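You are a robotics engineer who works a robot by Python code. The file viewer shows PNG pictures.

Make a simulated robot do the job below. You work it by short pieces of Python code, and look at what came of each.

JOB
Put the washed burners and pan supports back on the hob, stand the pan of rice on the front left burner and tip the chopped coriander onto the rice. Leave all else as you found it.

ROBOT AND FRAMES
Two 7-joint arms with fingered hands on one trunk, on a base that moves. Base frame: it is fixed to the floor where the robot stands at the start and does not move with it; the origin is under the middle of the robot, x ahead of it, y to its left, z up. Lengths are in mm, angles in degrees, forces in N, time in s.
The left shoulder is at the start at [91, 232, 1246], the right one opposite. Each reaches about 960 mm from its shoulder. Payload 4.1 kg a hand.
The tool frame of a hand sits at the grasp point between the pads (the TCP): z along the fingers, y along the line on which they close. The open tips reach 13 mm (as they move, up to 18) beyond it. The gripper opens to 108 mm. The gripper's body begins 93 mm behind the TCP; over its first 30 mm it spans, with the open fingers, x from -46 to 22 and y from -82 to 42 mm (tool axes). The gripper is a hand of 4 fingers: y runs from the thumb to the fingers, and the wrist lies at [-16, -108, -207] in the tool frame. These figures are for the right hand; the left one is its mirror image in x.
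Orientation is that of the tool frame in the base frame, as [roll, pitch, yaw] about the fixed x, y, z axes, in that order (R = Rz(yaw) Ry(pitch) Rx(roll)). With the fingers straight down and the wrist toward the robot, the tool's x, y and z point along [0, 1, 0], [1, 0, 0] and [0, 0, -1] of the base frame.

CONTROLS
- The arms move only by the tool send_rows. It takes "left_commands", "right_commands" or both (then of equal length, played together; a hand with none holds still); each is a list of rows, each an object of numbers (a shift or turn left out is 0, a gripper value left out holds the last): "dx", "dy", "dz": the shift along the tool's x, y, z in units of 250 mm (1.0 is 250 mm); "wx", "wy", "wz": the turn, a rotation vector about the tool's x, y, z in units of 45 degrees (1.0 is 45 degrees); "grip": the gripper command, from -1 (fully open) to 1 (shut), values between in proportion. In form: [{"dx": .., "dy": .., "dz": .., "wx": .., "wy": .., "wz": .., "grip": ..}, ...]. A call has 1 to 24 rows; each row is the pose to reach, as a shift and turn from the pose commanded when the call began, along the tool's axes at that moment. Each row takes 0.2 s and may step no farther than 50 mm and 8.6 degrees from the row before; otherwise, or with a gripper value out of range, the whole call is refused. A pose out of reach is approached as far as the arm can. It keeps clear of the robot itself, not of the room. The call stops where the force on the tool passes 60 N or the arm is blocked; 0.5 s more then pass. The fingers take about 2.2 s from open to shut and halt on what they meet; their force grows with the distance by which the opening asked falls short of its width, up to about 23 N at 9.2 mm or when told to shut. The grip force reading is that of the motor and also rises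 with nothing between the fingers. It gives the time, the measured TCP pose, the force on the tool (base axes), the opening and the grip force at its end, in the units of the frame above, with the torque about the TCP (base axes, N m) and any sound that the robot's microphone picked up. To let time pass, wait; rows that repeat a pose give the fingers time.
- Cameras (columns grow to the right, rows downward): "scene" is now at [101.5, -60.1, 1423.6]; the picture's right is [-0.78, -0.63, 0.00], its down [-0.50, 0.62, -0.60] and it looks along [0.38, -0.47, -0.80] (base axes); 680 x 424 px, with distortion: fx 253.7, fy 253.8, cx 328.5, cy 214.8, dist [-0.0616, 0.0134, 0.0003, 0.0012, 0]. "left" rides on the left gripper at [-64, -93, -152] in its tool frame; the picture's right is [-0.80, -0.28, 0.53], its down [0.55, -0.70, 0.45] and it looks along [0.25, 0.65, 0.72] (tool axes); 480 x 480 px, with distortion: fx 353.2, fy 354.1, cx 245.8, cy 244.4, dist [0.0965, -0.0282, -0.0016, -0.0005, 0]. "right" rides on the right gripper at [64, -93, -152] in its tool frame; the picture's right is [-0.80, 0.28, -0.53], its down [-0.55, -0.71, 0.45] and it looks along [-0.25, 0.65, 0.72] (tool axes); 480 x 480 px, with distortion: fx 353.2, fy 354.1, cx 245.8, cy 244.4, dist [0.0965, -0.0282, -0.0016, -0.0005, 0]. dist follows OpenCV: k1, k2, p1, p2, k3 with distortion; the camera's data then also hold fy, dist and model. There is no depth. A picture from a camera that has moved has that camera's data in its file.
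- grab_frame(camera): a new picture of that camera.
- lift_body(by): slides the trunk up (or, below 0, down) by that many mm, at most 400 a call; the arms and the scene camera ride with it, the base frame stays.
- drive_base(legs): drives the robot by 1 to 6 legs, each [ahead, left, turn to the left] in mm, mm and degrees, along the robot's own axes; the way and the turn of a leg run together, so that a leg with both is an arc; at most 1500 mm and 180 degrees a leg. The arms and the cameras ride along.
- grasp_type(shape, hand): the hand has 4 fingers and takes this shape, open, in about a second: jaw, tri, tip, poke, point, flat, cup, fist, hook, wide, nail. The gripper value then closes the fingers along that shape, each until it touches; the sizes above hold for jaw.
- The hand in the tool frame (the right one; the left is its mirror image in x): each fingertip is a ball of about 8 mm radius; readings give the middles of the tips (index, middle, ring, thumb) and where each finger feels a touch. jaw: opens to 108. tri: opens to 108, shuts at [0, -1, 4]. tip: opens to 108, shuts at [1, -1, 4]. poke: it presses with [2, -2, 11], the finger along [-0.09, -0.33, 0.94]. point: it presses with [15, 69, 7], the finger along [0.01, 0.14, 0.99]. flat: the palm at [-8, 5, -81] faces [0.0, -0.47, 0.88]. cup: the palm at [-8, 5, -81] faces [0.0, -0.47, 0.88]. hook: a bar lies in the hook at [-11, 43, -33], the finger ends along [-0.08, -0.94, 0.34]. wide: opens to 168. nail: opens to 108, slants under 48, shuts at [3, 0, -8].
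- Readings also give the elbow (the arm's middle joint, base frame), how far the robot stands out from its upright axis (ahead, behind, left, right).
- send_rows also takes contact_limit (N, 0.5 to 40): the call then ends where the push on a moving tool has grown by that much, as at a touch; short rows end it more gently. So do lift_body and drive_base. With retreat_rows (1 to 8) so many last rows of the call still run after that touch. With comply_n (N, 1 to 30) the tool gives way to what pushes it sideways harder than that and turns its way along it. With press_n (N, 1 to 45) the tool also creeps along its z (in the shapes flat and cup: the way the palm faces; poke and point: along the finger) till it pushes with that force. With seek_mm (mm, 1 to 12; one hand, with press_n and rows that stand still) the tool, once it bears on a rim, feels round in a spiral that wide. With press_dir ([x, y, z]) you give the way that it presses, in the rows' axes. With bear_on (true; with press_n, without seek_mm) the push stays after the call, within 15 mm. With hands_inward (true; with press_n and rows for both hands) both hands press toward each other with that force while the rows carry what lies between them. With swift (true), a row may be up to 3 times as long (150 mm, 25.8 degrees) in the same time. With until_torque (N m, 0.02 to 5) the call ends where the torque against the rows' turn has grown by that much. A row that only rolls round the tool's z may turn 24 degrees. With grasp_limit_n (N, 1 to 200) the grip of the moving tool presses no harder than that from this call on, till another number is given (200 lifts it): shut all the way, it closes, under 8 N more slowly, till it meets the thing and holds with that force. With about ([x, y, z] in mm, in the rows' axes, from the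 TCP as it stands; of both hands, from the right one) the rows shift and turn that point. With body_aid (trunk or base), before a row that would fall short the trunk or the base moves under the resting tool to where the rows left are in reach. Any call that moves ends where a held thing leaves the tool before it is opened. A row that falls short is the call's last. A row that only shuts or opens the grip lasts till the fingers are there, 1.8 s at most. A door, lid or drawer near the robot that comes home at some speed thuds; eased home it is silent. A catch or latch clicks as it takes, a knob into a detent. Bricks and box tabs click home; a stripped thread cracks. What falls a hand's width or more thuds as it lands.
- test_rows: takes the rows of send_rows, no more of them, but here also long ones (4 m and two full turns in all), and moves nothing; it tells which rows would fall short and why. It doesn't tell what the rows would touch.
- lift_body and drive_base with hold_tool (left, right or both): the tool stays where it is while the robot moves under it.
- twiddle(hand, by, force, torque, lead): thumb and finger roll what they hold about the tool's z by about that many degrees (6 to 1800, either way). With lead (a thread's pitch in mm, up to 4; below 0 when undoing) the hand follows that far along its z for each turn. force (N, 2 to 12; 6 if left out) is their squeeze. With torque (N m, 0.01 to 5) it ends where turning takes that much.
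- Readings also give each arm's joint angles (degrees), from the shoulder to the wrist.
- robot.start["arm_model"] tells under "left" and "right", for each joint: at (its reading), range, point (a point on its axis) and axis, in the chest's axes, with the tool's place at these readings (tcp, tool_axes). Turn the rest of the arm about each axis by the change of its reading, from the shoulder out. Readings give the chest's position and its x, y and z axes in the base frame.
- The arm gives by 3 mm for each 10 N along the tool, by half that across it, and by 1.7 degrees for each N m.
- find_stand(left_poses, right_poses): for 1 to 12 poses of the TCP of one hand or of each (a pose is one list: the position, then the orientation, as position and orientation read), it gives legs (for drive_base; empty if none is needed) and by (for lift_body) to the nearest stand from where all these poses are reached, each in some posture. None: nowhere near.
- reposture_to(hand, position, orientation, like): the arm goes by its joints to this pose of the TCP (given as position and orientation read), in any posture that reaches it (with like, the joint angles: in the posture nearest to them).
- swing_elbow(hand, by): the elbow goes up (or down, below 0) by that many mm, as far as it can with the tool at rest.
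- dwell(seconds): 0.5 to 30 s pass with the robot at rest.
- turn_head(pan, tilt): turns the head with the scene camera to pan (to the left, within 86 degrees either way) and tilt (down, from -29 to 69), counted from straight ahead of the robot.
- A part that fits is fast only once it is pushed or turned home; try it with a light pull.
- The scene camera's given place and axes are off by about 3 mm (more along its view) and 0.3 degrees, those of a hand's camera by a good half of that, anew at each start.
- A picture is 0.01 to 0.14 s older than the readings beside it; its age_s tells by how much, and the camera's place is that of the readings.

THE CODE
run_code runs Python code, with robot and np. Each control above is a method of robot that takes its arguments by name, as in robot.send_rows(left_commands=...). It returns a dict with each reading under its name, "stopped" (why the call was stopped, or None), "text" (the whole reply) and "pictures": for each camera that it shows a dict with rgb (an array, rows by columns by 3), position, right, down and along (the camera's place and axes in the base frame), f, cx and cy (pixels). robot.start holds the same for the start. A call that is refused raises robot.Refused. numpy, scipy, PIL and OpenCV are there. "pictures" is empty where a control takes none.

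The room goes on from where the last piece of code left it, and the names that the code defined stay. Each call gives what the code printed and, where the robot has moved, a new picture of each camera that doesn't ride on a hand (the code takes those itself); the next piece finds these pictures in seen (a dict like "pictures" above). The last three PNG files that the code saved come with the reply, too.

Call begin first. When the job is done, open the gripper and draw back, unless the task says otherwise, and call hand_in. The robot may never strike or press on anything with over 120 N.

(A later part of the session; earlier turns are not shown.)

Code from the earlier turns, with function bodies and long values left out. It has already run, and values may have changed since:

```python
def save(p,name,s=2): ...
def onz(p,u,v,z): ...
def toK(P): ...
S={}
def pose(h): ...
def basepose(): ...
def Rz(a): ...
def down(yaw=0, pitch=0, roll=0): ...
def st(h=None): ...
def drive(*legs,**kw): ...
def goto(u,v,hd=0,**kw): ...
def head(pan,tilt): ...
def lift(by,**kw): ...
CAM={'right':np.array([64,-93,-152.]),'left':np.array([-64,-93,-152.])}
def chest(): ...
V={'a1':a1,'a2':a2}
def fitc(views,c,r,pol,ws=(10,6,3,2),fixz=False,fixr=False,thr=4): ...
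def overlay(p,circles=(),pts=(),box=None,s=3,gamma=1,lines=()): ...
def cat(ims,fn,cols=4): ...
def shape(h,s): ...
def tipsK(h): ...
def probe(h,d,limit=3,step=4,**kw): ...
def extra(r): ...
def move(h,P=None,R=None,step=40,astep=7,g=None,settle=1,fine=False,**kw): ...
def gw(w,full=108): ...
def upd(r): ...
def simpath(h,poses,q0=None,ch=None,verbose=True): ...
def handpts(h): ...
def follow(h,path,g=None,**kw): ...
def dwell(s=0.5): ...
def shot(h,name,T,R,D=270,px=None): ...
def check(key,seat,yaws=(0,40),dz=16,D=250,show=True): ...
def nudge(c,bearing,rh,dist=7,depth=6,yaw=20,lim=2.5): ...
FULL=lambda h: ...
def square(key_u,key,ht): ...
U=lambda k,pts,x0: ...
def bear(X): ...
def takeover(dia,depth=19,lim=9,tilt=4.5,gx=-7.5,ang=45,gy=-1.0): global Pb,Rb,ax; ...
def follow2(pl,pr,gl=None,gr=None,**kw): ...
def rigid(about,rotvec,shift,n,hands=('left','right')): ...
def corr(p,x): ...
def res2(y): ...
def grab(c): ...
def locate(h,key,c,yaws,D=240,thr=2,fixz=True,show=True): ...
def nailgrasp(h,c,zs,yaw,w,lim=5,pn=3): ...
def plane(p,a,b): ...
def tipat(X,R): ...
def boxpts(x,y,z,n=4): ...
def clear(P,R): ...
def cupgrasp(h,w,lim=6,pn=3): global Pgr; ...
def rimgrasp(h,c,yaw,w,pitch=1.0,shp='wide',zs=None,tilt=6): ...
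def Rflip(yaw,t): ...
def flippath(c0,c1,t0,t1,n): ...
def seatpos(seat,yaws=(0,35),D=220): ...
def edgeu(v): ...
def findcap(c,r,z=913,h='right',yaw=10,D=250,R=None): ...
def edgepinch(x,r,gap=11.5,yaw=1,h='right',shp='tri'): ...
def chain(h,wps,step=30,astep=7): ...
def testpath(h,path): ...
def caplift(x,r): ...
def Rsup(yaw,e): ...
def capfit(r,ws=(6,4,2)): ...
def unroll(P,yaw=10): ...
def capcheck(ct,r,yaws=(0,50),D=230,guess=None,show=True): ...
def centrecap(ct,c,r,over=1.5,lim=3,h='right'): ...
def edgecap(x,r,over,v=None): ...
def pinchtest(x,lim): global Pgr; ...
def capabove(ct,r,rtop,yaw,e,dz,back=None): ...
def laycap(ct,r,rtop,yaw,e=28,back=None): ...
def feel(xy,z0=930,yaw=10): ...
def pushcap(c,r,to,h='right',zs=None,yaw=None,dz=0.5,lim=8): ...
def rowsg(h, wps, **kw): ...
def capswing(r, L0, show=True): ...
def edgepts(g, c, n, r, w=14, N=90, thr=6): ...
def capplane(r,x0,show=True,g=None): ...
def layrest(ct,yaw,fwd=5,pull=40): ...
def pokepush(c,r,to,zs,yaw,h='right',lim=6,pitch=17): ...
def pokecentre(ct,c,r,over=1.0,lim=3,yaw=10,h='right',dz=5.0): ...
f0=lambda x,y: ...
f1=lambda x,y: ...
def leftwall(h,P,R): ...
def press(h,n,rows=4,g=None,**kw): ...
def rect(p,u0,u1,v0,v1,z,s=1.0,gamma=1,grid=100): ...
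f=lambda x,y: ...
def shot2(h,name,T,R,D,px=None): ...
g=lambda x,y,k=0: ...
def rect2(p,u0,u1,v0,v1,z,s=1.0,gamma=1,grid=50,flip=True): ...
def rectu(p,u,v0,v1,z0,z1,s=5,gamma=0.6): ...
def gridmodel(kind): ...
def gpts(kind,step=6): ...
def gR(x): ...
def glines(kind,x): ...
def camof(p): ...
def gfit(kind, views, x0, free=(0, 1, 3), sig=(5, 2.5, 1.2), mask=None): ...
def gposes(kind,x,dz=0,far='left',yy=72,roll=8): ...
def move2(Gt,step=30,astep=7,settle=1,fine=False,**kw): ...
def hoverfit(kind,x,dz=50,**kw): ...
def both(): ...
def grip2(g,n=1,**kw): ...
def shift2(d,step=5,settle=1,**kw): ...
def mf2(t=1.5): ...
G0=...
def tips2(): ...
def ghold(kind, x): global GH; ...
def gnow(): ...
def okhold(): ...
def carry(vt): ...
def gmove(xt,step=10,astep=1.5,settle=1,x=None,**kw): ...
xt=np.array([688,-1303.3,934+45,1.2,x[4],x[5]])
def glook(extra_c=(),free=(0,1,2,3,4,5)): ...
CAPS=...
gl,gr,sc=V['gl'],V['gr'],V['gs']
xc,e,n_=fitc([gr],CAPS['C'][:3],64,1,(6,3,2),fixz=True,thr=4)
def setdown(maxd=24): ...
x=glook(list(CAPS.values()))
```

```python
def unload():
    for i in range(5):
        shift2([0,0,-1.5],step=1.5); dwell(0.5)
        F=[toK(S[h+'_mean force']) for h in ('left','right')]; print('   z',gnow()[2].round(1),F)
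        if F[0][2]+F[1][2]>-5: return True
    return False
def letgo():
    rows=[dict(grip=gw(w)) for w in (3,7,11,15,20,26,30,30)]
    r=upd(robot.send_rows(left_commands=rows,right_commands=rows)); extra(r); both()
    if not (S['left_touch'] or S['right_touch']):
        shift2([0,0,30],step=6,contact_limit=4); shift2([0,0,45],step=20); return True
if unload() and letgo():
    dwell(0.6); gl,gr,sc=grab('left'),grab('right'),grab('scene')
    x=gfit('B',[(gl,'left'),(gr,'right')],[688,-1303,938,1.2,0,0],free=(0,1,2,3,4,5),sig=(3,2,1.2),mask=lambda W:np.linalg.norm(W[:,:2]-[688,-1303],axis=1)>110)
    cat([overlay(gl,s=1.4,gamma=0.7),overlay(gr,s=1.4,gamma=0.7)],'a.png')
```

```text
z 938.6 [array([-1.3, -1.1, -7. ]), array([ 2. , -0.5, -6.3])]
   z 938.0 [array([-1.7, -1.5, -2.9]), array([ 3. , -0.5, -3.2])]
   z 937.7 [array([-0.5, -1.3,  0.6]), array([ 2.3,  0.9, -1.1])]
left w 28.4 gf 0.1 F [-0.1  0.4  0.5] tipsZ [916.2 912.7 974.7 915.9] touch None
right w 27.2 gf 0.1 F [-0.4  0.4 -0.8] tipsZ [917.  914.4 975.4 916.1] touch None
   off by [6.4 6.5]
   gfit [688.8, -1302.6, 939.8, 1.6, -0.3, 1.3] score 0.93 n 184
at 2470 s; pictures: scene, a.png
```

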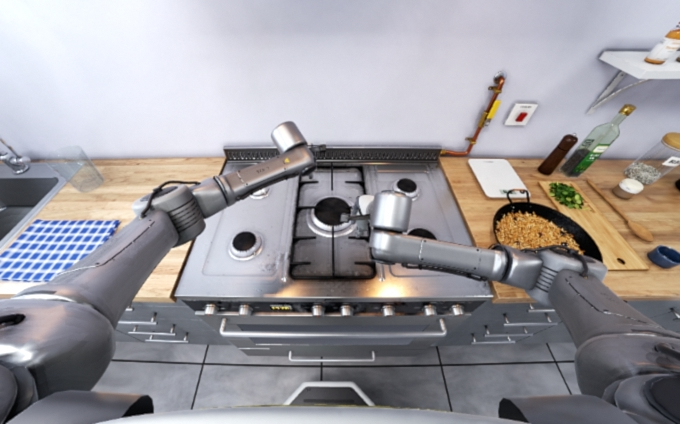

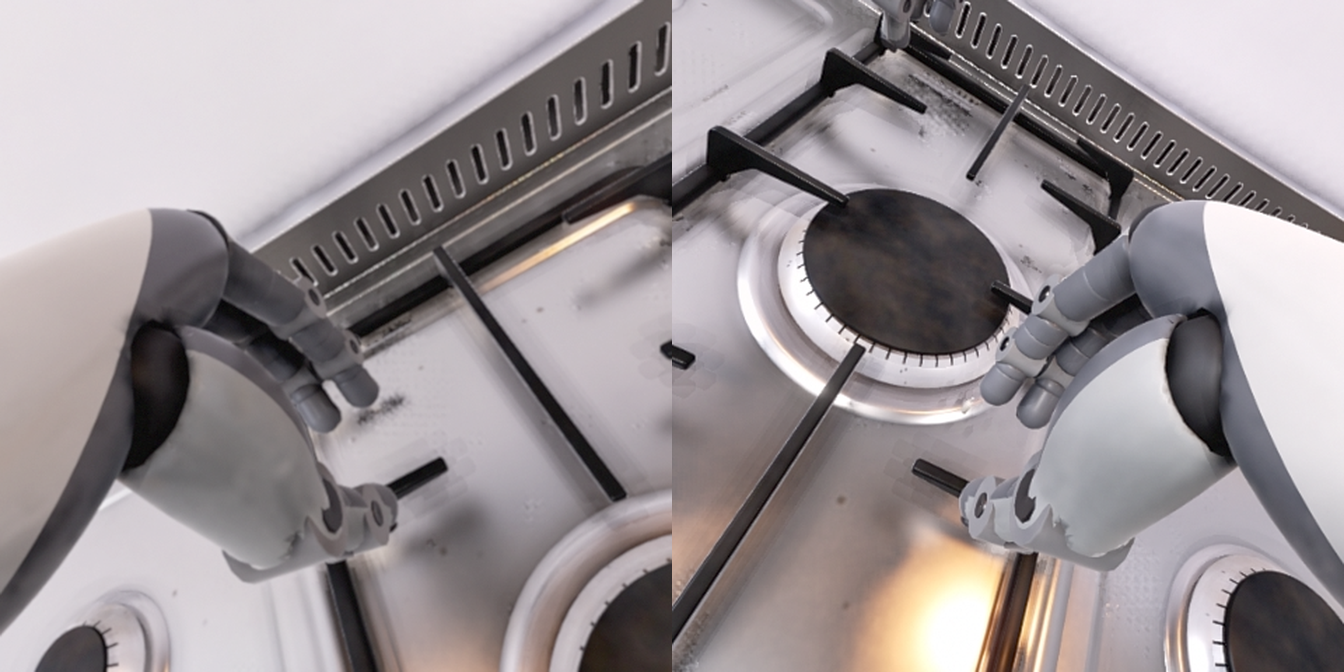

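```python
b=basepose(); move('left',[b[0]+580,b[1]+290,1150],down(-25))
def feelz(xy,z0,yaw=10):
    h='right'
    if S[h+'_shape']!='poke': shape(h,'poke'); dwell(1)
    R=down(yaw,17); tp=np.array(S[h+'_fingertips'])[0]
    P=pose(h)[0]
    if P[2]<985: move(h,[P[0],P[1],985],step=20,settle=0)
    move(h,np.array([xy[0],xy[1],985])-R@tp,R); move(h,np.array([xy[0],xy[1],z0+8+7])-R@tp,R,step=12,fine=True)
    r=probe(h,[0,0,-16],2,1.5)
    upd(robot.send_rows(right_commands=[dict(dx=0)]*5,press_n=2,press_dir=(R.T@[0,0,-1.]).tolist()))
    z2=(pose(h)[0]+pose(h)[1]@tp)[2]-8; t=S['right_touch']; move(h,pose(h)[0]+[0,0,35],step=12,settle=0); return round(z2,1),t and t[0]
xs=np.array([688.7,-1302.7,938,1.4,0,0])
for loc in ([-211,90],[-211,-90],[211,-90],[211,90]):
    p=xs[:3]+gR(xs)@np.array([*loc,0]); print(loc,feelz(p[:2],938))
for p in ((420,-1250),(520,-1360),(690,-1480),(690,-1680),(690,-1730)):
    print(p,feelz(p,899))
```

```text
STOPPED: stopped in row 9 (right hand): the force on the tool changed by as much as was asked; the commanded pose now l
[-211, 90] (np.float64(935.5), [2.4, -0.4, 9.2])
   STOPPED: stopped in row 9 (right hand): the force on the tool changed by as much as was asked; the commanded pose now l
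[-211, -90] (np.float64(937.6), [2.2, -1.8, 7.8])
   STOPPED: stopped in row 7 (right hand): the force on the tool changed by as much as was asked; the commanded pose now l
[211, -90] (np.float64(937.3), [5.9, 4.3, 12.1])
   > right hand out of reach, approached as far as the arm can : row 4 (row 4: the arm is stretched; short by 20.0 mm and 0.0 degrees)
   off by [  3.7 -53.9  -2. ] 0.2
   > right hand out of reach, approached as far as the arm can : row 1 (row 1: the arm is stretched; short by 8.0 mm and 0.0 degrees)
   off by [  2.9 -51.6  28.4] 0.2
   > right hand out of reach, approached as far as the arm can : row 8 (row 8: joint 3 at its end (1 is at the shoulder); short by 3.0 mm and 0.0 degrees)
[211, 90] (np.float64(960.3), None)
   STOPPED: stopped in row 7 (right hand): the force on the tool changed by as much as was asked; the commanded pose now l
(420, -1250) (np.float64(899.5), [5.4, 4.4, 11.6])
   STOPPED: stopped in row 2 (right hand): the force on the tool changed by as much as was asked; the commanded pose now l
(520, -1360) (np.float64(912.1), None)
   STOPPED: stopped in row 10 (right hand): the force on the tool changed by as much as was asked; the commanded pose now 
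(690, -1480) (np.float64(896.2), [5.2, 3.8, 11.6])
   off by [-3.8  0.3  1.6] 0.4
   STOPPED: stopped in row 8 (right hand): the force on the tool changed by as much as was asked; the commanded pose now l
(690, -1680) (np.float64(896.5), [5.3, 4.0, 12.4])
   STOPPED: stopped in row 7 (right hand): the force on the tool changed by as much as was asked; the commanded pose now l
(690, -1730) (np.float64(898.4), [4.8, 3.2, 11.4])
at 2561 s; pictures: scene
```

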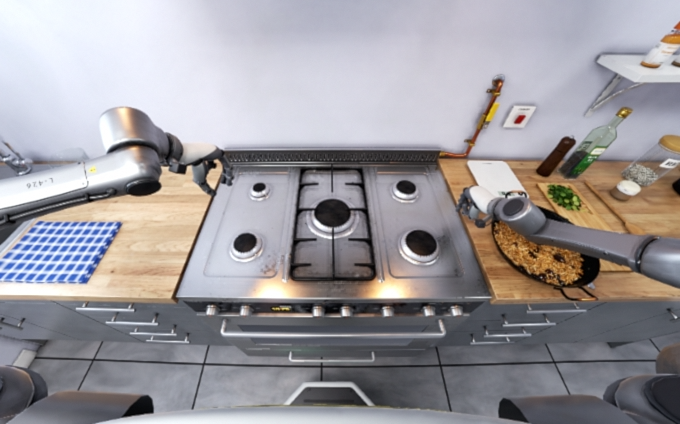

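```python
move('right',[620,-1600,1060],down(10,10)); goto(-330,-1130,0)
R=down(0,50); P=np.array([390,-1330,945.]); print(P+R@CAM['right'],(P+handpts('right')@R.T).min(0))
path=chain('right',[(P+[-30,0,60],R),(P,R)],35,7)
if testpath('right',path):
    follow('right',path+path[-1:]); dwell(); V['feet']=grab('right'); st('right')
    overlay(V['feet'],s=2.2,gamma=0.7).save('a.png')
```

```text
[  213.8 -1266.    971.5] [  116.  -1406.    936.5]
right P [  389.  -1329.2   942.3] z [0.76, -0.0, -0.65] y [0.65, -0.0, 0.76] F [ 1.  -0.2 -0.5] w 0.2 gf 0.0 q [56, 42, -112, 79, -40, -72, 146] elb [51, -1554, 1232]
at 2569 s; pictures: scene, a.png
```

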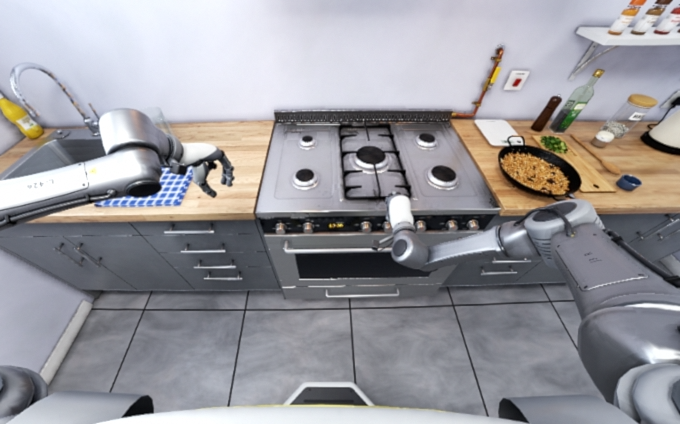

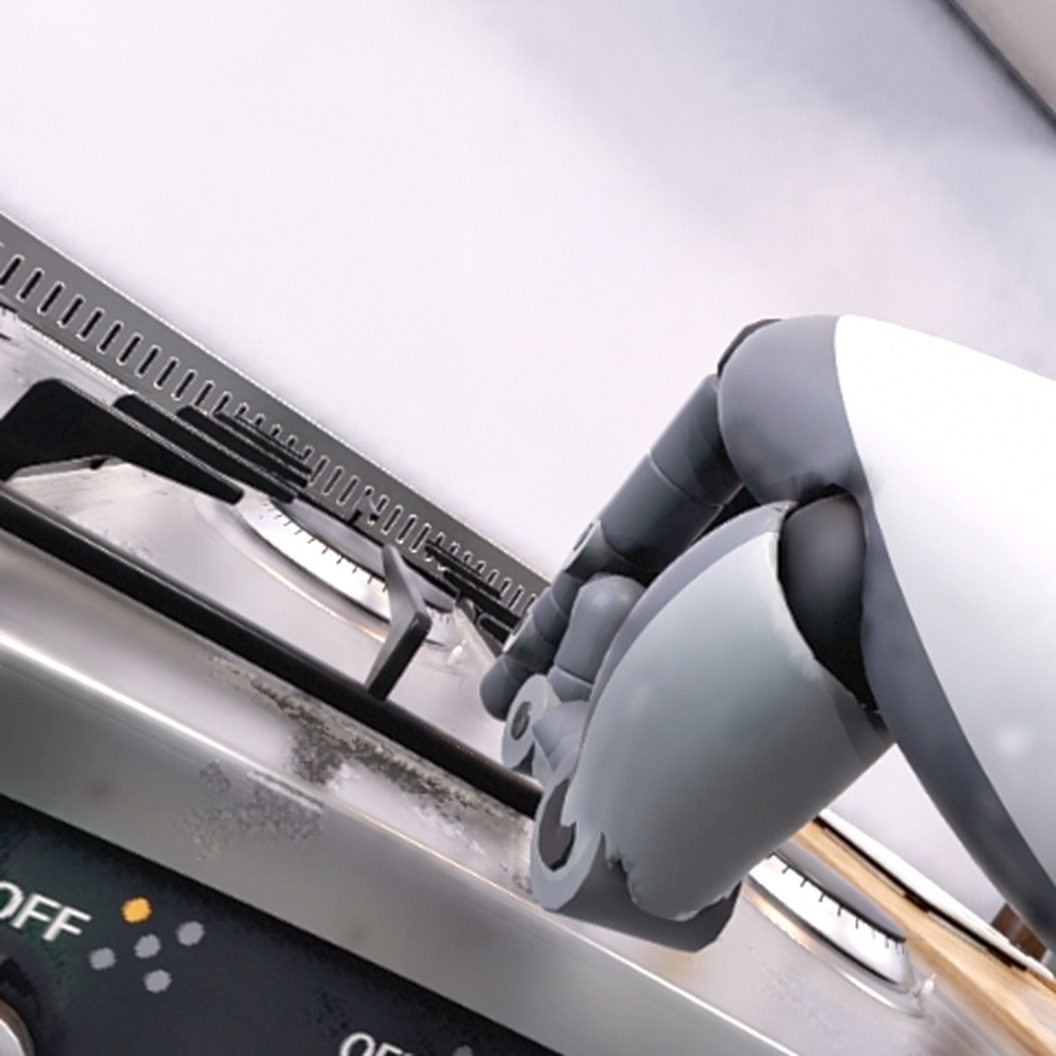

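```python
def park2(z=1170,x=570,y=270):
    b=basepose(); Q=Rz(b[2])
    for h,s in (('left',1),('right',-1)):
        P=np.array([b[0],b[1],0])+Q@np.array([x,s*y,z]); move(h,P,down(b[2]-s*20))
def totable(x):
    goto(-230,-750,basepose()[2]); drive([0,0,-90]); drive([0,0,(180-basepose()[2]+180)%360-180])
    goto(-230,x[1],180); lift(1262-chest()[0][2]); goto(x[0]+708,x[1],180)
move('right',[300,-1380,1060],down(10,15)); park2()
shape('right','tri'); grip2(gw(30),3)
xA=gfit('A',[(V['sA2'],'left'),(V['sA3'],'left'),(V['sA1'],'left')],[-1168.5,-750,818,180,0,0])
totable(xA); st()
G=gposes('A',xA,yy=71); Gh=gposes('A',xA,50,yy=71)
if all(testpath(h,chain(h,[Gh[h],G[h]])) for h in ('left','right')):
    xl,xr,xA=hoverfit('A',xA,yy=71); st()
```

```text
gfit [-1168.8, -748.4, 818.0, 179.5, 0.0, 0.0] score 0.8 n 809
left P [-1025.6 -1021.1  1054.2] z [-0.0, 0.0, -1.0] y [-0.94, 0.34, 0.0] F [-0.3 -0.2  0.1] w 28.6 gf 0.1 q [46, 79, -50, 134, 55, -62, 52] elb [-706, -1335, 1245]
right P [-1028.   -480.8  1054.5] z [-0.01, 0.0, -1.0] y [-0.94, -0.34, 0.01] F [0.7 0.3 0.2] w 28.7 gf 0.1 q [105, 84, -126, 133, 40, -35, 78] elb [-725, -201, 1417]
base [-459.2 -749.1 -180.2] chest z 1263.6 out [634.0, 289.0, 653.0, 632.0] t 2592.3
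   gfit [-1167.3, -748.7, 818.0, 179.5, 0.0, 0.0] score 0.97 n 54
   gfit [-1165.6, -749.1, 818.0, 179.8, 0.0, 0.0] score 0.93 n 203
   gfit [-1165.9, -749.2, 818.0, 179.6, 0.0, 0.0] score 0.93 n 258
left P [-1292.7  -818.5   854.2] z [0.0, 0.14, -0.99] y [-1.0, 0.0, -0.0] F [ 0.2 -0.2 -0.9] w 28.6 gf 0.1 q [60, 21, -62, 59, 37, -51, 59] elb [-890, -1037, 1101]
right P [-1043.   -677.7   854.9] z [0.0, -0.14, -0.99] y [-1.0, 0.01, -0.0] F [-0.1 -1.2  0.7] w 28.7 gf 0.1 q [74, 45, -111, 117, 18, -61, 124] elb [-888, -338, 1223]
base [-459.1 -749.1 -180.2] chest z 1261.8 out [897.0, 289.0, 368.0, 492.0] t 2597.7
at 2598 s; pictures: scene, a.png
```

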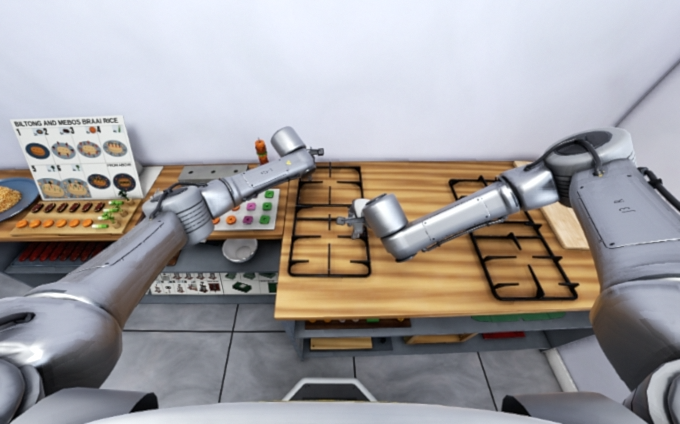

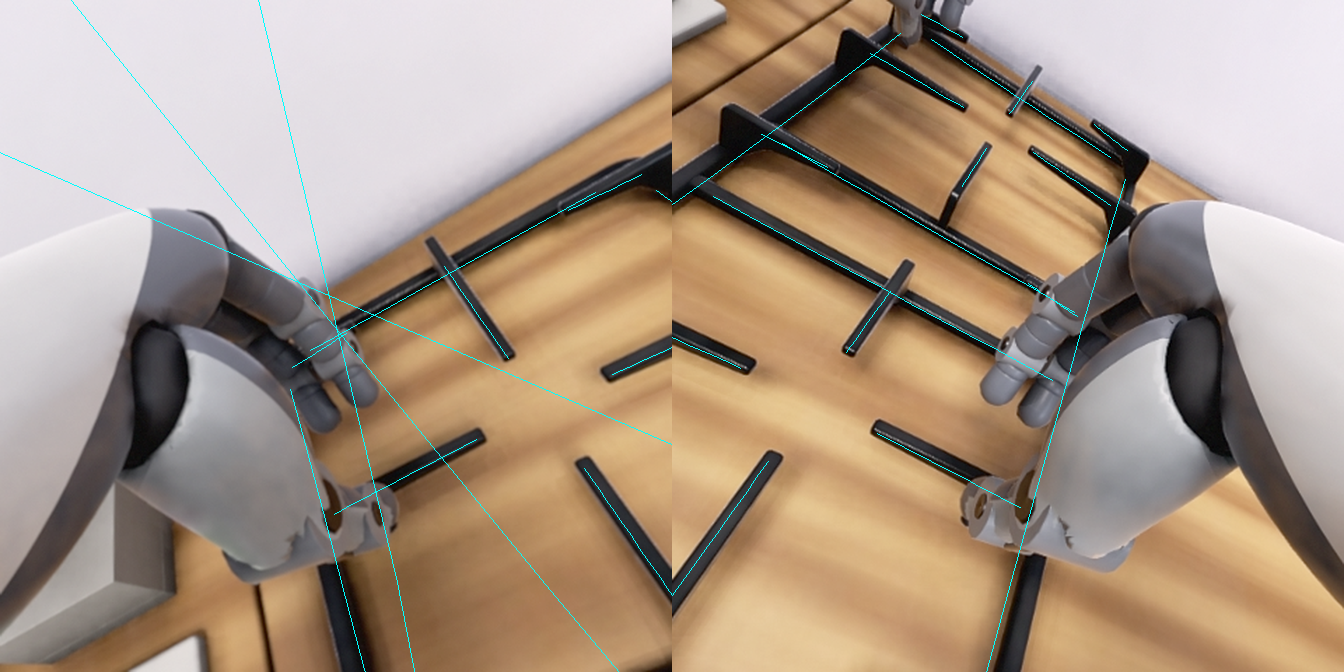

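```python
def pickgrid(kind,x0,**kw):
    global G0
    move2(gposes(kind,x0,25,**kw),step=12,fine=True)
    r=move2(gposes(kind,x0,-1,**kw),step=5,contact_limit=3); both()
    if r['stopped']: return False
    grip2(1,2,grasp_limit_n=200); grip2(1,3); both()
    G0={h:pose(h) for h in ('left','right')}
    shift2([0,0,18],step=3); mf2(); tips2(); mf2(4); tips2()
    gl,gr=grab('left'),grab('right')
    x=gfit(kind,[(gl,'left'),(gr,'right')],x0+[0,0,18,0,0,0],free=(0,1,2,3,4,5)); ghold(kind,x); print(GH)
    cat([overlay(gl,s=1.4,gamma=0.7),overlay(gr,s=1.4,lines=glines(kind,x),gamma=0.7)],'a.png'); return True
r=upd(robot.swing_elbow(hand='right',by=-110)); extra(r); st('right')
xA[0]=-1166.8
print(pickgrid('A',xA,yy=71))
```

```text
right P [-1043.   -677.7   855. ] z [0.0, -0.14, -0.99] y [-1.0, 0.01, -0.01] F [-0.6  0.2 -1. ] w 28.7 gf 0.1 q [54, 44, -85, 116, 18, -71, 102] elb [-838, -312, 1115]
left w 28.6 gf 0.0 F [-0.8  0.3  0.5] tipsZ [802.6 798.9 860.4 802. ] touch None
right w 28.7 gf 0.0 F [ 0.3 -0.2  0.9] tipsZ [800.4 797.8 857.6 799.9] touch None
left w 0.0 gf 23.0 F [ 0.7 -0.6 -1.9] tipsZ [796.6 799.1 867.1 798.9] touch [[-7.7, 3.0, -5.5], [10.1, 2.5, -6.1], None, [-1.0, -3.3, -4.9]]
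right w 0.0 gf 22.8 F [ 0.4  0.4 -8.8] tipsZ [797.1 797.5 865.2 798.2] touch [[13.9, 3.7, -6.0], None, None, [1.2, -1.7, -4.7]]
   off by [2.4 4.6]
mean F [  0.2   0.3 -12.4] [ -0.2  -0.7 -12.8] w 0.0 0.0 [[-9.4, 3.5, -5.1], [9.3, 1.2, -6.0], None, [-1.7, -3.1, -4.7]] [[7.8, 2.8, -3.5], None, None, [0.3, -1.4, -2.1]]
[[[-8.9, 3.5, 4.8], [10.5, -3.3, 0.1], [-1.9, -4.9, 2.1]], [[8.3, 2.6, 3.4], [-8.7, -0.7, 1.9], [2.2, -4.1, 1.6]]]
mean F [  0.4   0.5 -12.4] [ -0.4  -0.6 -12.8] w 0.0 0.0 [[-9.3, 3.5, -5.2], None, None, [-0.2, -2.8, -3.0]] [[7.7, 2.6, -3.2], [-6.2, 1.6, -3.2], None, [0.9, -1.3, -1.9]]
[[[-8.9, 3.5, 4.8], [8.4, -2.8, 0.5], [-1.7, -4.0, 1.4]], [[8.3, 2.6, 3.4], [-8.7, -0.7, 1.9], [2.2, -4.1, 1.6]]]
   gfit [-1164.8, -746.7, 840.4, 179.5, 0.9, 2.6] score 0.9 n 222
('A', array([-2. , -2.1, 19.8]), array([-0.3,  0.9,  2.6]))
True
at 2614 s; pictures: scene, a.png
```

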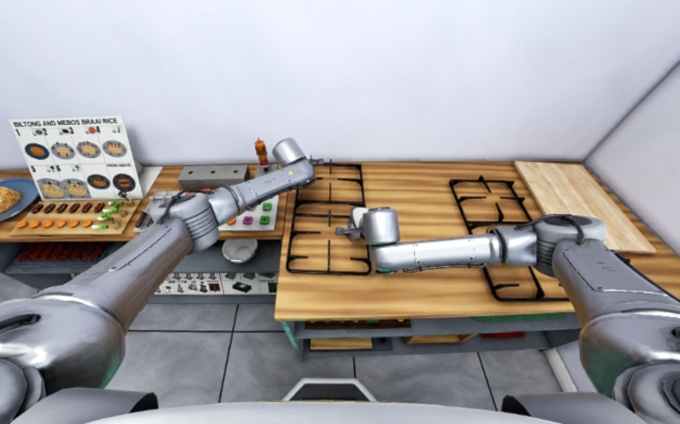

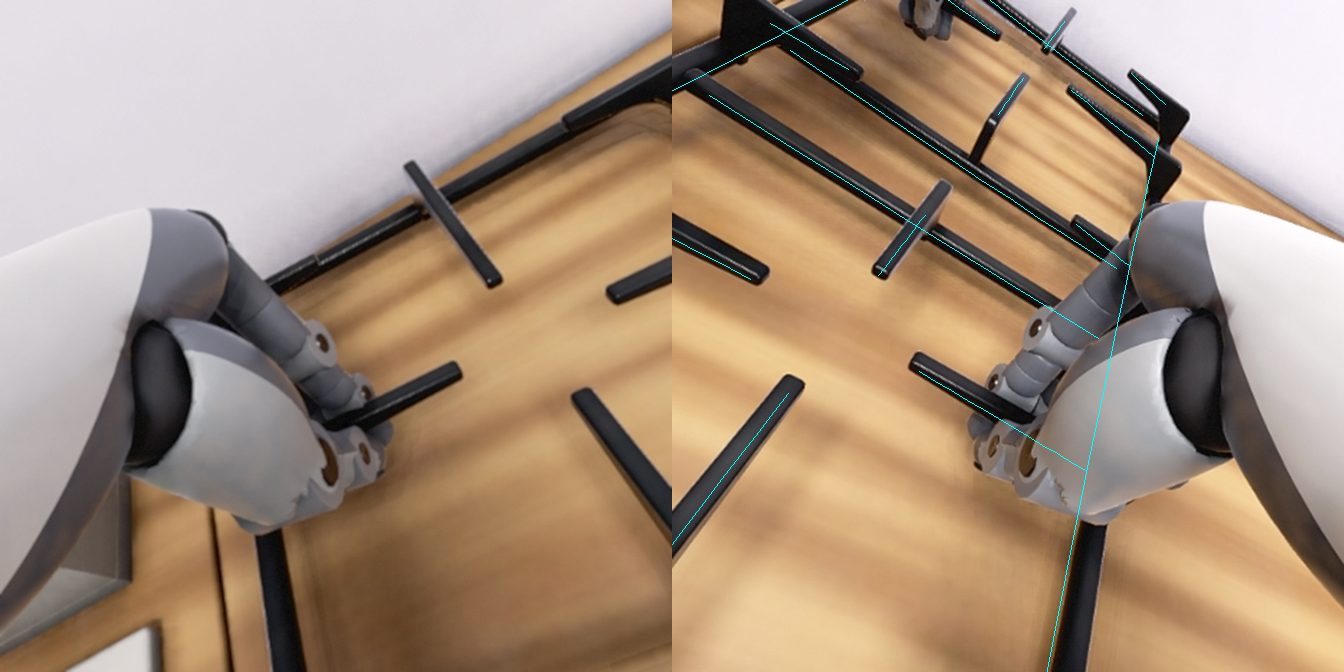

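```python
ok=carry(-1035); print(ok)
if ok:
    goto(-10,-1040,1.2); okhold(); x=gnow(); print(x)
    xt=np.array([682.4,-1026.2,938+50,1.3,x[4],x[5]]); gmove(xt,step=15); dwell(0.8)
    x=glook(list(CAPS.values())); print(gnow())
```

```text
Fz [-13.3 -13.4] w [0.0, 0.0] base [-459.1 -749.1 -180.2]
   Fz [-12.5 -12.1] w [0.0, 0.0] base [-459.1 -749.1 -180.2]
   Fz [-12.8 -12.8] w [0.0, 0.0] base [-231.5 -746.5 -180.2]
   Fz [-12.2 -13.3] w [0.0, 0.0] base [-226.9 -751.6 -179.8]
   Fz [-13.  -13.1] w [0.0, 0.0] base [-228.2 -752.8  -90.2]
   Fz [-11.7 -12.7] w [0.0, 0.0] base [-228.3 -753.7   -0.4]
   Fz [-12.  -13.4] w [0.0, 0.0] base [ -230.8 -1036.8    -0.4]
True
   Fz [-11.4 -13.6] w [0.0, 0.0] base [   -9.9 -1034.1     1.4]
[  677.2 -1020.7  1039.1     1.1     0.9     2.6]
   gfit [682.4, -1026.2, 988.4, 1.5, 0.7, 2.1] score 0.88 n 220
[  682.  -1026.5   988.1     1.3     0.9     2.6]
at 2640 s; pictures: scene, a.png
```

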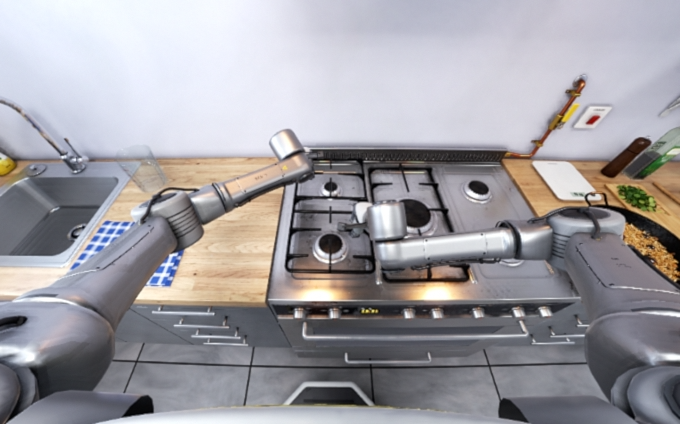

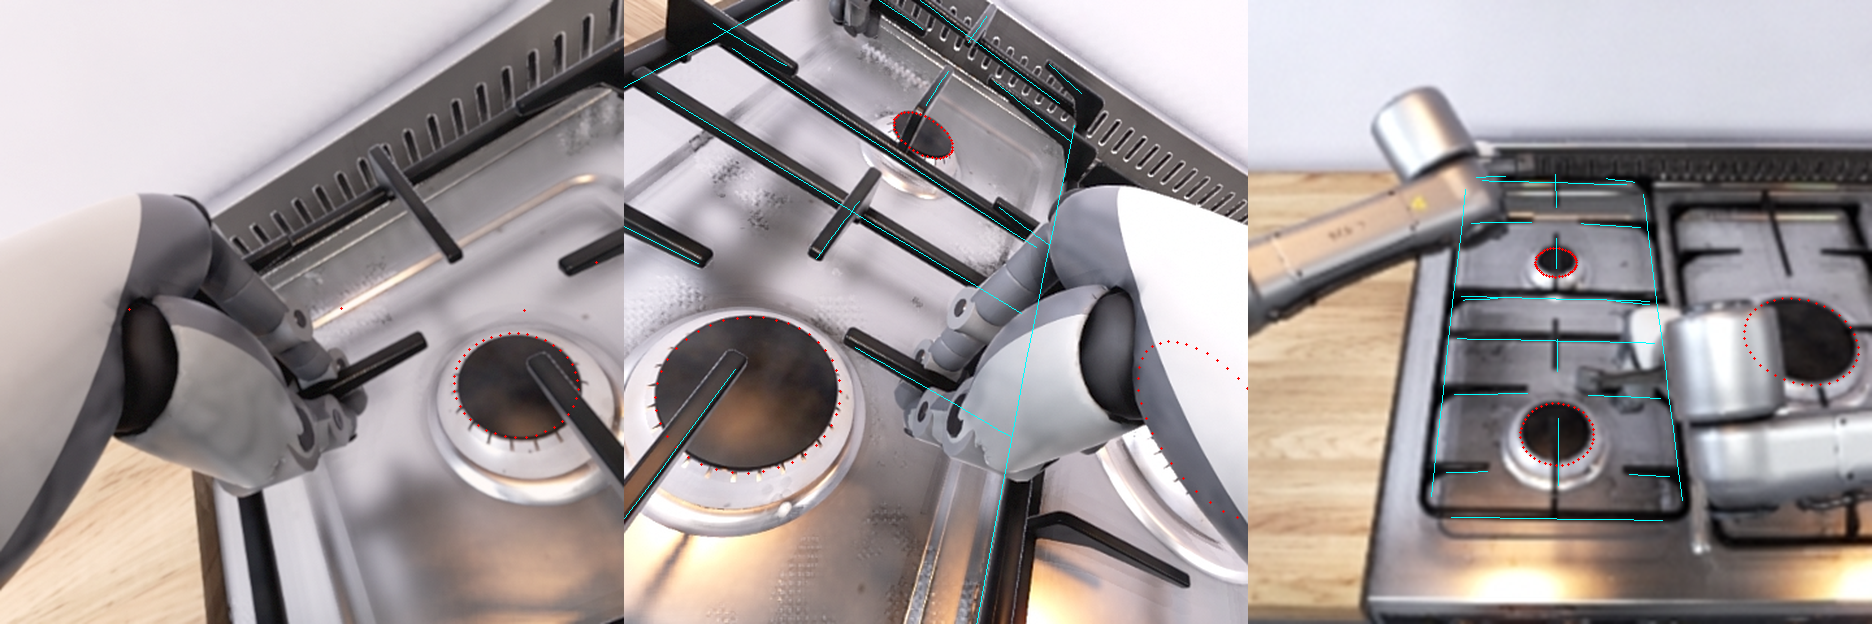

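```python
ghold('A',np.array([682.4,-1026.2,988.4,1.4,0,0]))
r=gmove(np.array([682.4,-1026.2,938+10,1.3,0,0]),step=6,contact_limit=5); both(); dwell(0.6)
x=glook(list(CAPS.values())); print(gnow())
for k,g_ in (('BL',V['gl']),('FL',V['gr'])):
    xc,e,n_=fitc([g_],CAPS[k][:3],CAPS[k][3],1,(6,3,2),fixz=True,thr=4); print(k,xc,e,n_)
z=gnow()[2]
cat([rect2(V['gl'],750,870,-1085,-965,z-1.5,4,gamma=0.7,grid=20,flip=False),rect2(V['gr'],497,617,-1090,-970,z-1.5,4,gamma=0.7,grid=20,flip=False)],'b.png')
```

```text
left w 0.0 gf 23.1 F [ -1.9  -1.  -12.1] tipsZ [924.4 925.2 994.  926.4] touch [[-9.9, 3.2, -4.0], None, None, [-2.7, -2.2, -4.7]]
right w 0.0 gf 23.1 F [  1.    0.9 -13.5] tipsZ [927.5 927.3 995.5 927.7] touch [[8.3, 3.1, -2.4], [-7.6, 2.3, -4.4], None, [2.1, -1.0, -3.3]]
   gfit [680.9, -1024.5, 950.2, 0.7, 1.0, 1.5] score 0.91 n 221
[  682.  -1025.9   948.1     1.3     0.      0. ]
BL [  806.3 -1023.6   918.5    25.5] 0.24 85
FL [  558.5 -1027.8   920.     37.6] 0.15 84
at 2643 s; pictures: scene, a.png, b.png
```

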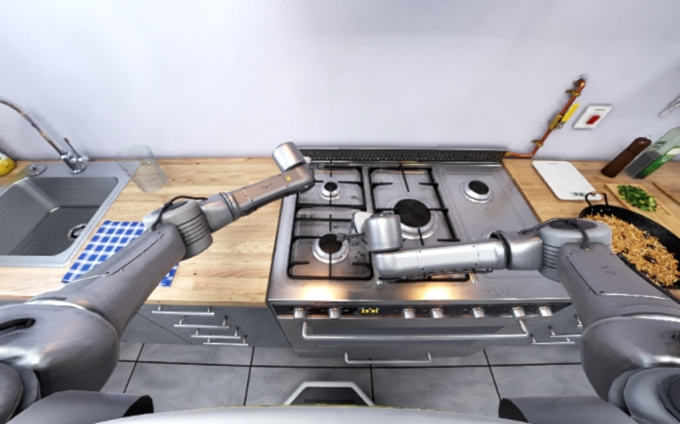

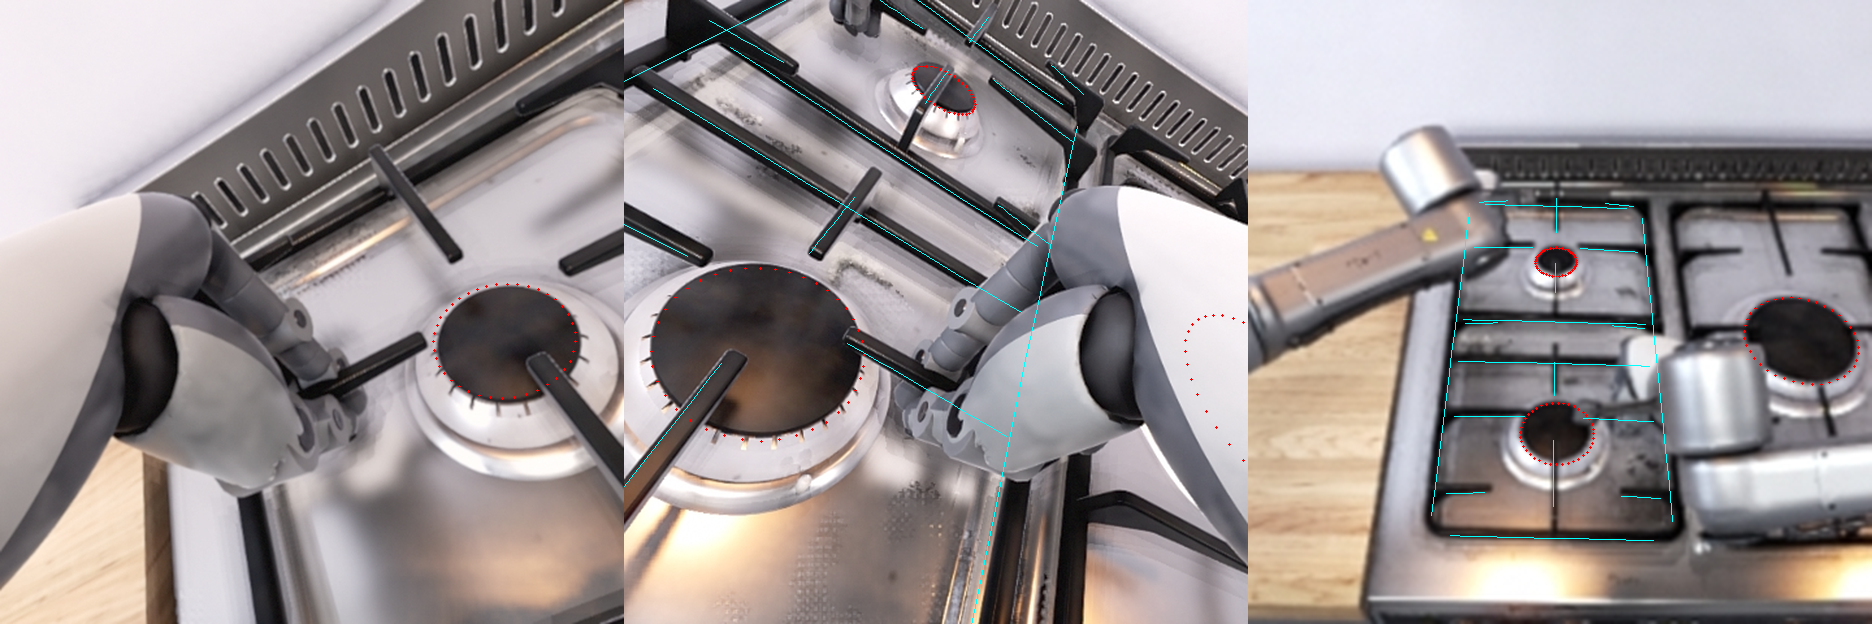

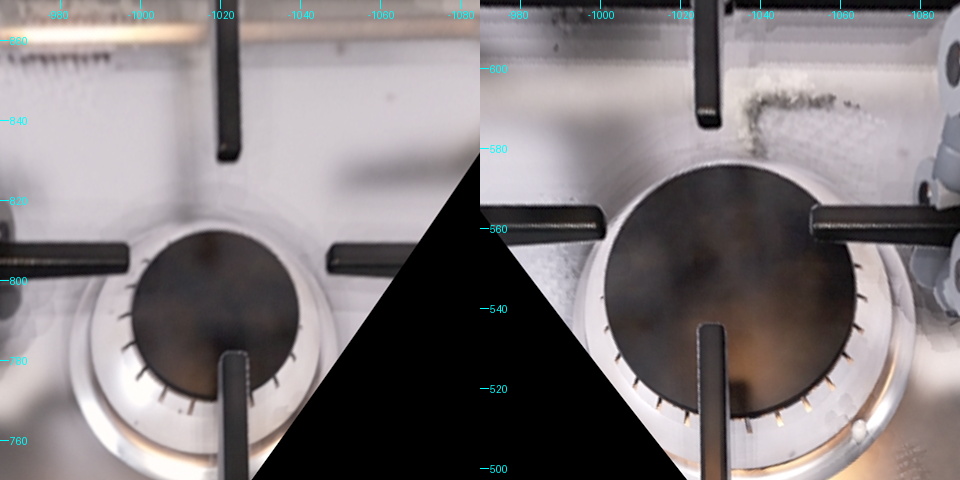

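```python
shift2([-0.3,-1.0,-3],step=2)
r=shift2([0,0,-12],step=1.5,contact_limit=5); print(gnow())
def unload():
    for i in range(7):
        shift2([0,0,-1.5],step=1.5); dwell(0.5)
        F=[toK(S[h+'_mean force']) for h in ('left','right')]; print('   z',gnow()[2].round(1),F)
        if F[0][2]+F[1][2]>-5: return True
    return False
if unload() and letgo():
    dwell(0.6); gl,gr=grab('left'),grab('right')
    cat([rect2(gl,750,870,-1085,-965,936.5,4,gamma=0.7,grid=20,flip=False),rect2(gr,497,617,-1090,-970,936.5,4,gamma=0.7,grid=20,flip=False)],'b.png')
    for k,g_ in (('BL',gl),('FL',gr)):
        xc,e,n_=fitc([g_],CAPS[k][:3],CAPS[k][3],1,(6,3,2),fixz=True,thr=4); print(k,xc,e,n_)
```

```text
STOPPED: stopped in row 7 (right hand): the force on the tool changed by as much as was asked; the commanded pose now l
[  681.9 -1027.6   939.6     1.3     0.      0. ]
   z 939.4 [array([-1.1,  0.1, -9.3]), array([ 0.6,  0.7, -9.5])]
   z 939.2 [array([-0.8, -0.8, -4.1]), array([ 1.4,  1. , -5.7])]
   z 938.9 [array([-0.1, -1.3, -1.6]), array([ 1.9, -0.5, -1.4])]
left w 29.7 gf 0.1 F [-0.2 -0.7 -0.1] tipsZ [916.4 912.8 974.1 915.6] touch None
right w 30.4 gf 0.1 F [-0.7 -1.1 -0.4] tipsZ [918.1 915.3 976.4 917. ] touch None
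   off by [4.6 7.5]
BL [  807.6 -1023.9   918.5    25.3] 0.14 86
FL [  558.7 -1027.7   920.     37.2] 0.16 82
at 2659 s; pictures: scene, b.png
```

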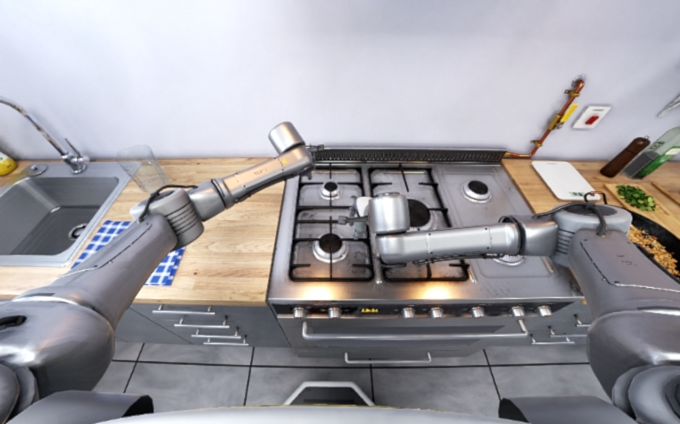

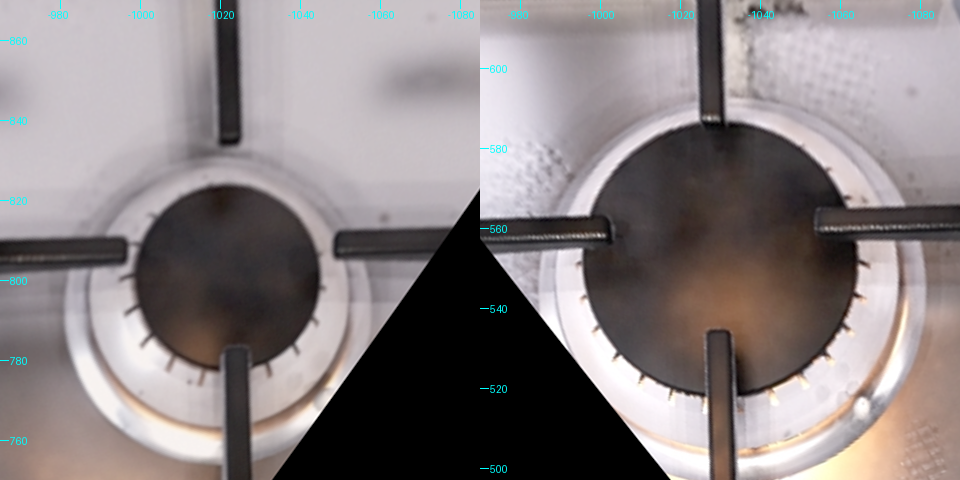

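```python
shift2([0,0,60],step=20); st()
goto(-230,-1030,0); goto(-230,-750,0); drive([0,0,-90]); drive([0,0,(180-basepose()[2]+180)%360-180])
xC=gfit('A',[(V['sC1'],'right'),(V['sB3'],'right')],[-1089,-158.5,818,179.5,0,0])
goto(-382,-450,180); lift(1262-chest()[0][2]); st()
head(-30,50); dwell(); sc=grab('scene'); head(0,50)
print('wall at table',[onz(sc,*p,780) for p in ()])
save(sc,'a.png'); V['tab4']=sc
```

```text
left P [ 806.8 -951.4 1050. ] z [0.0, -0.14, -0.99] y [1.0, 0.02, -0.0] F [-0.1  0.1  0. ] w 29.7 gf 0.0 q [62, 27, -58, 73, 38, -63, 61] elb [416, -705, 1237]
right P [  559.7 -1100.2  1051.5] z [-0.0, 0.14, -0.99] y [1.0, 0.01, 0.0] F [0.1 0.3 0. ] w 30.4 gf 0.0 q [59, 49, -80, 128, 26, -80, 101] elb [385, -1481, 1266]
base [   -9.9 -1034.1     1.4] chest z 1371.3 out [881.0, 289.0, 400.0, 525.0] t 2660.3
   gfit [-1091.5, -157.4, 818.0, 179.9, 0.0, 0.0] score 0.82 n 347
left P [-1200.1  -518.6   940.6] z [0.0, 0.14, -0.99] y [-1.0, 0.0, -0.0] F [0.4 0.2 0.4] w 29.7 gf 0.1 q [62, 27, -58, 73, 38, -63, 61] elb [-814, -770, 1123]
right P [-950.8 -371.6  943.2] z [-0.0, -0.14, -0.99] y [-1.0, 0.0, 0.0] F [-0.   0.2 -0.6] w 30.4 gf 0.0 q [59, 49, -80, 128, 26, -80, 101] elb [-768, 4, 1156]
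base [-383.5 -446.1 -179.8] chest z 1261.6 out [881.0, 289.0, 400.0, 526.0] t 2678.7
wall at table []
at 2682 s; pictures: scene, a.png
```

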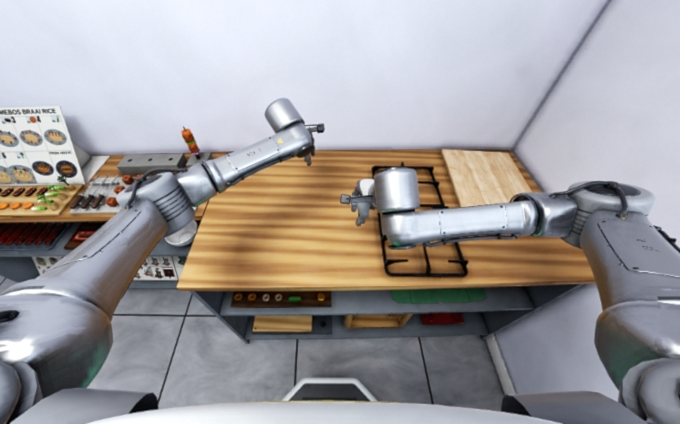

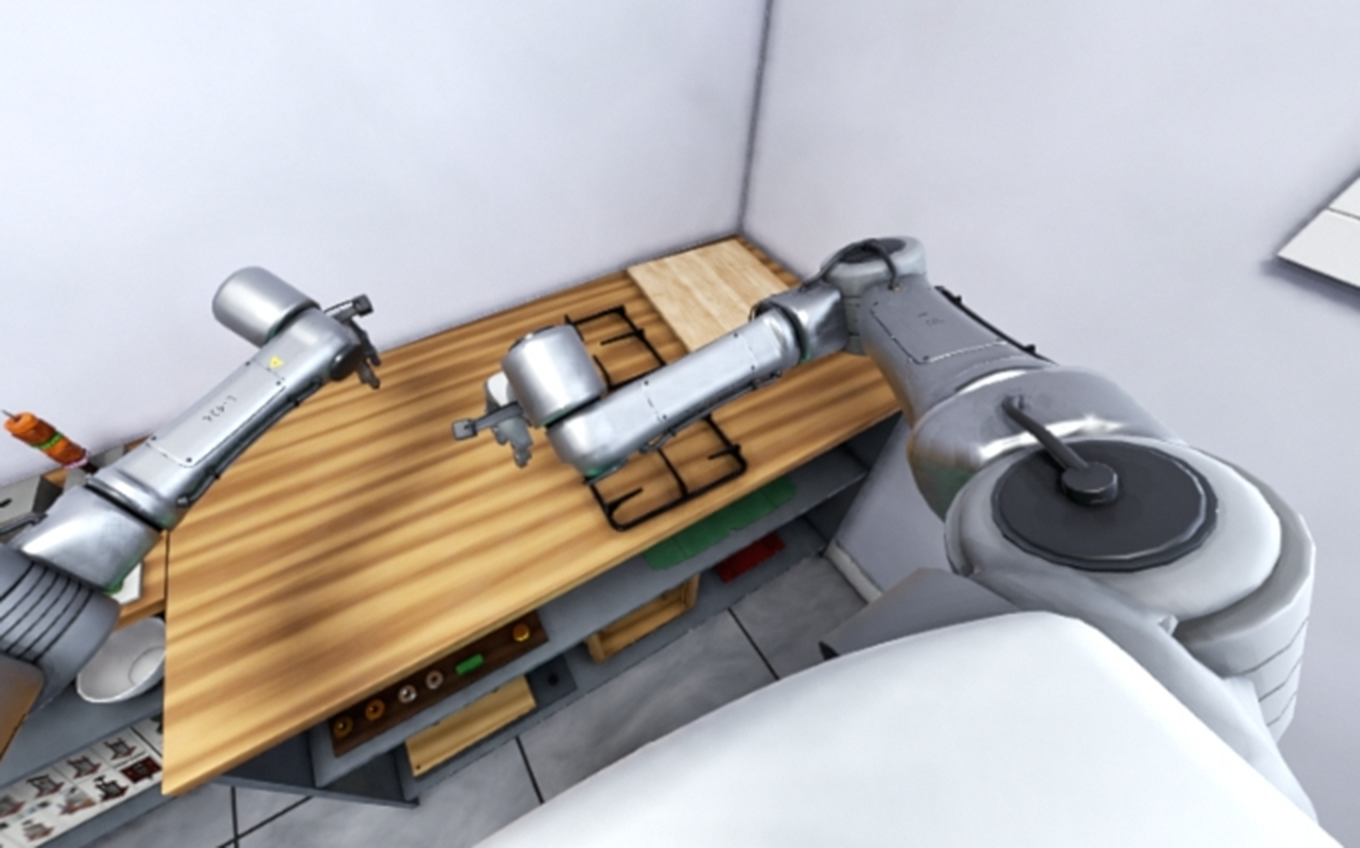

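```python
goto(-383,-195,180); st()
G=gposes('A',xC,yy=73); Gh=gposes('A',xC,50,yy=73)
for h in ('left','right'): simpath(h,[Gh[h],G[h]])
if all(testpath(h,chain(h,[Gh[h],G[h]])) for h in ('left','right')):
    xl,xr,xC=hoverfit('A',xC,yy=73); st()
```

```text
left P [-1200.1  -262.2   940. ] z [0.0, 0.14, -0.99] y [-1.0, 0.0, -0.0] F [-0.   0.5 -0.2] w 29.7 gf 0.0 q [62, 27, -58, 73, 38, -63, 61] elb [-815, -515, 1123]
right P [-950.5 -117.6  940.3] z [-0.0, -0.14, -0.99] y [-1.0, 0.0, 0.0] F [-0.1  0.  -0.3] w 30.4 gf 0.1 q [59, 49, -80, 128, 26, -80, 101] elb [-770, 264, 1159]
base [-382.9 -189.4 -179.7] chest z 1261.1 out [881.0, 289.0, 401.0, 525.0] t 2684.4
   left min margin 39 bad 0 [62, 16, -63, 53, 36, -51, 59] elb [-815, -446, 1099]
   left min margin 34 bad 0 [61, 11, -65, 42, 37, -43, 57] elb [-807, -418, 1085]
   right min margin 21 bad 0 [49, 49, -80, 117, 17, -68, 97] elb [-736, 273, 1109]
   right min margin 33 bad 0 [44, 45, -80, 111, 12, -64, 96] elb [-721, 263, 1075]
   gfit [-1093.2, -158.8, 818.0, 179.4, 0.0, 0.0] score 0.99 n 55
   gfit [-1094.5, -158.7, 818.0, 179.5, 0.0, 0.0] score 0.95 n 206
   gfit [-1094.1, -158.8, 818.0, 179.4, 0.0, 0.0] score 0.96 n 259
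left P [-1215.7  -230.9   853. ] z [-0.01, 0.14, -0.99] y [-1.0, 0.0, 0.01] F [ 0.7 -0.1 -0.4] w 29.7 gf 0.1 q [60, 17, -61, 55, 34, -52, 60] elb [-811, -451, 1095]
right P [-966.6  -87.   855.4] z [-0.0, -0.14, -0.99] y [-1.0, 0.0, -0.0] F [-0.1 -0.8  0.1] w 30.4 gf 0.1 q [51, 49, -83, 118, 17, -69, 99] elb [-739, 274, 1118]
base [-382.9 -189.5 -179.7] chest z 1261.3 out [897.0, 289.0, 337.0, 540.0] t 2686.7
at 2687 s; pictures: scene, a.png
```

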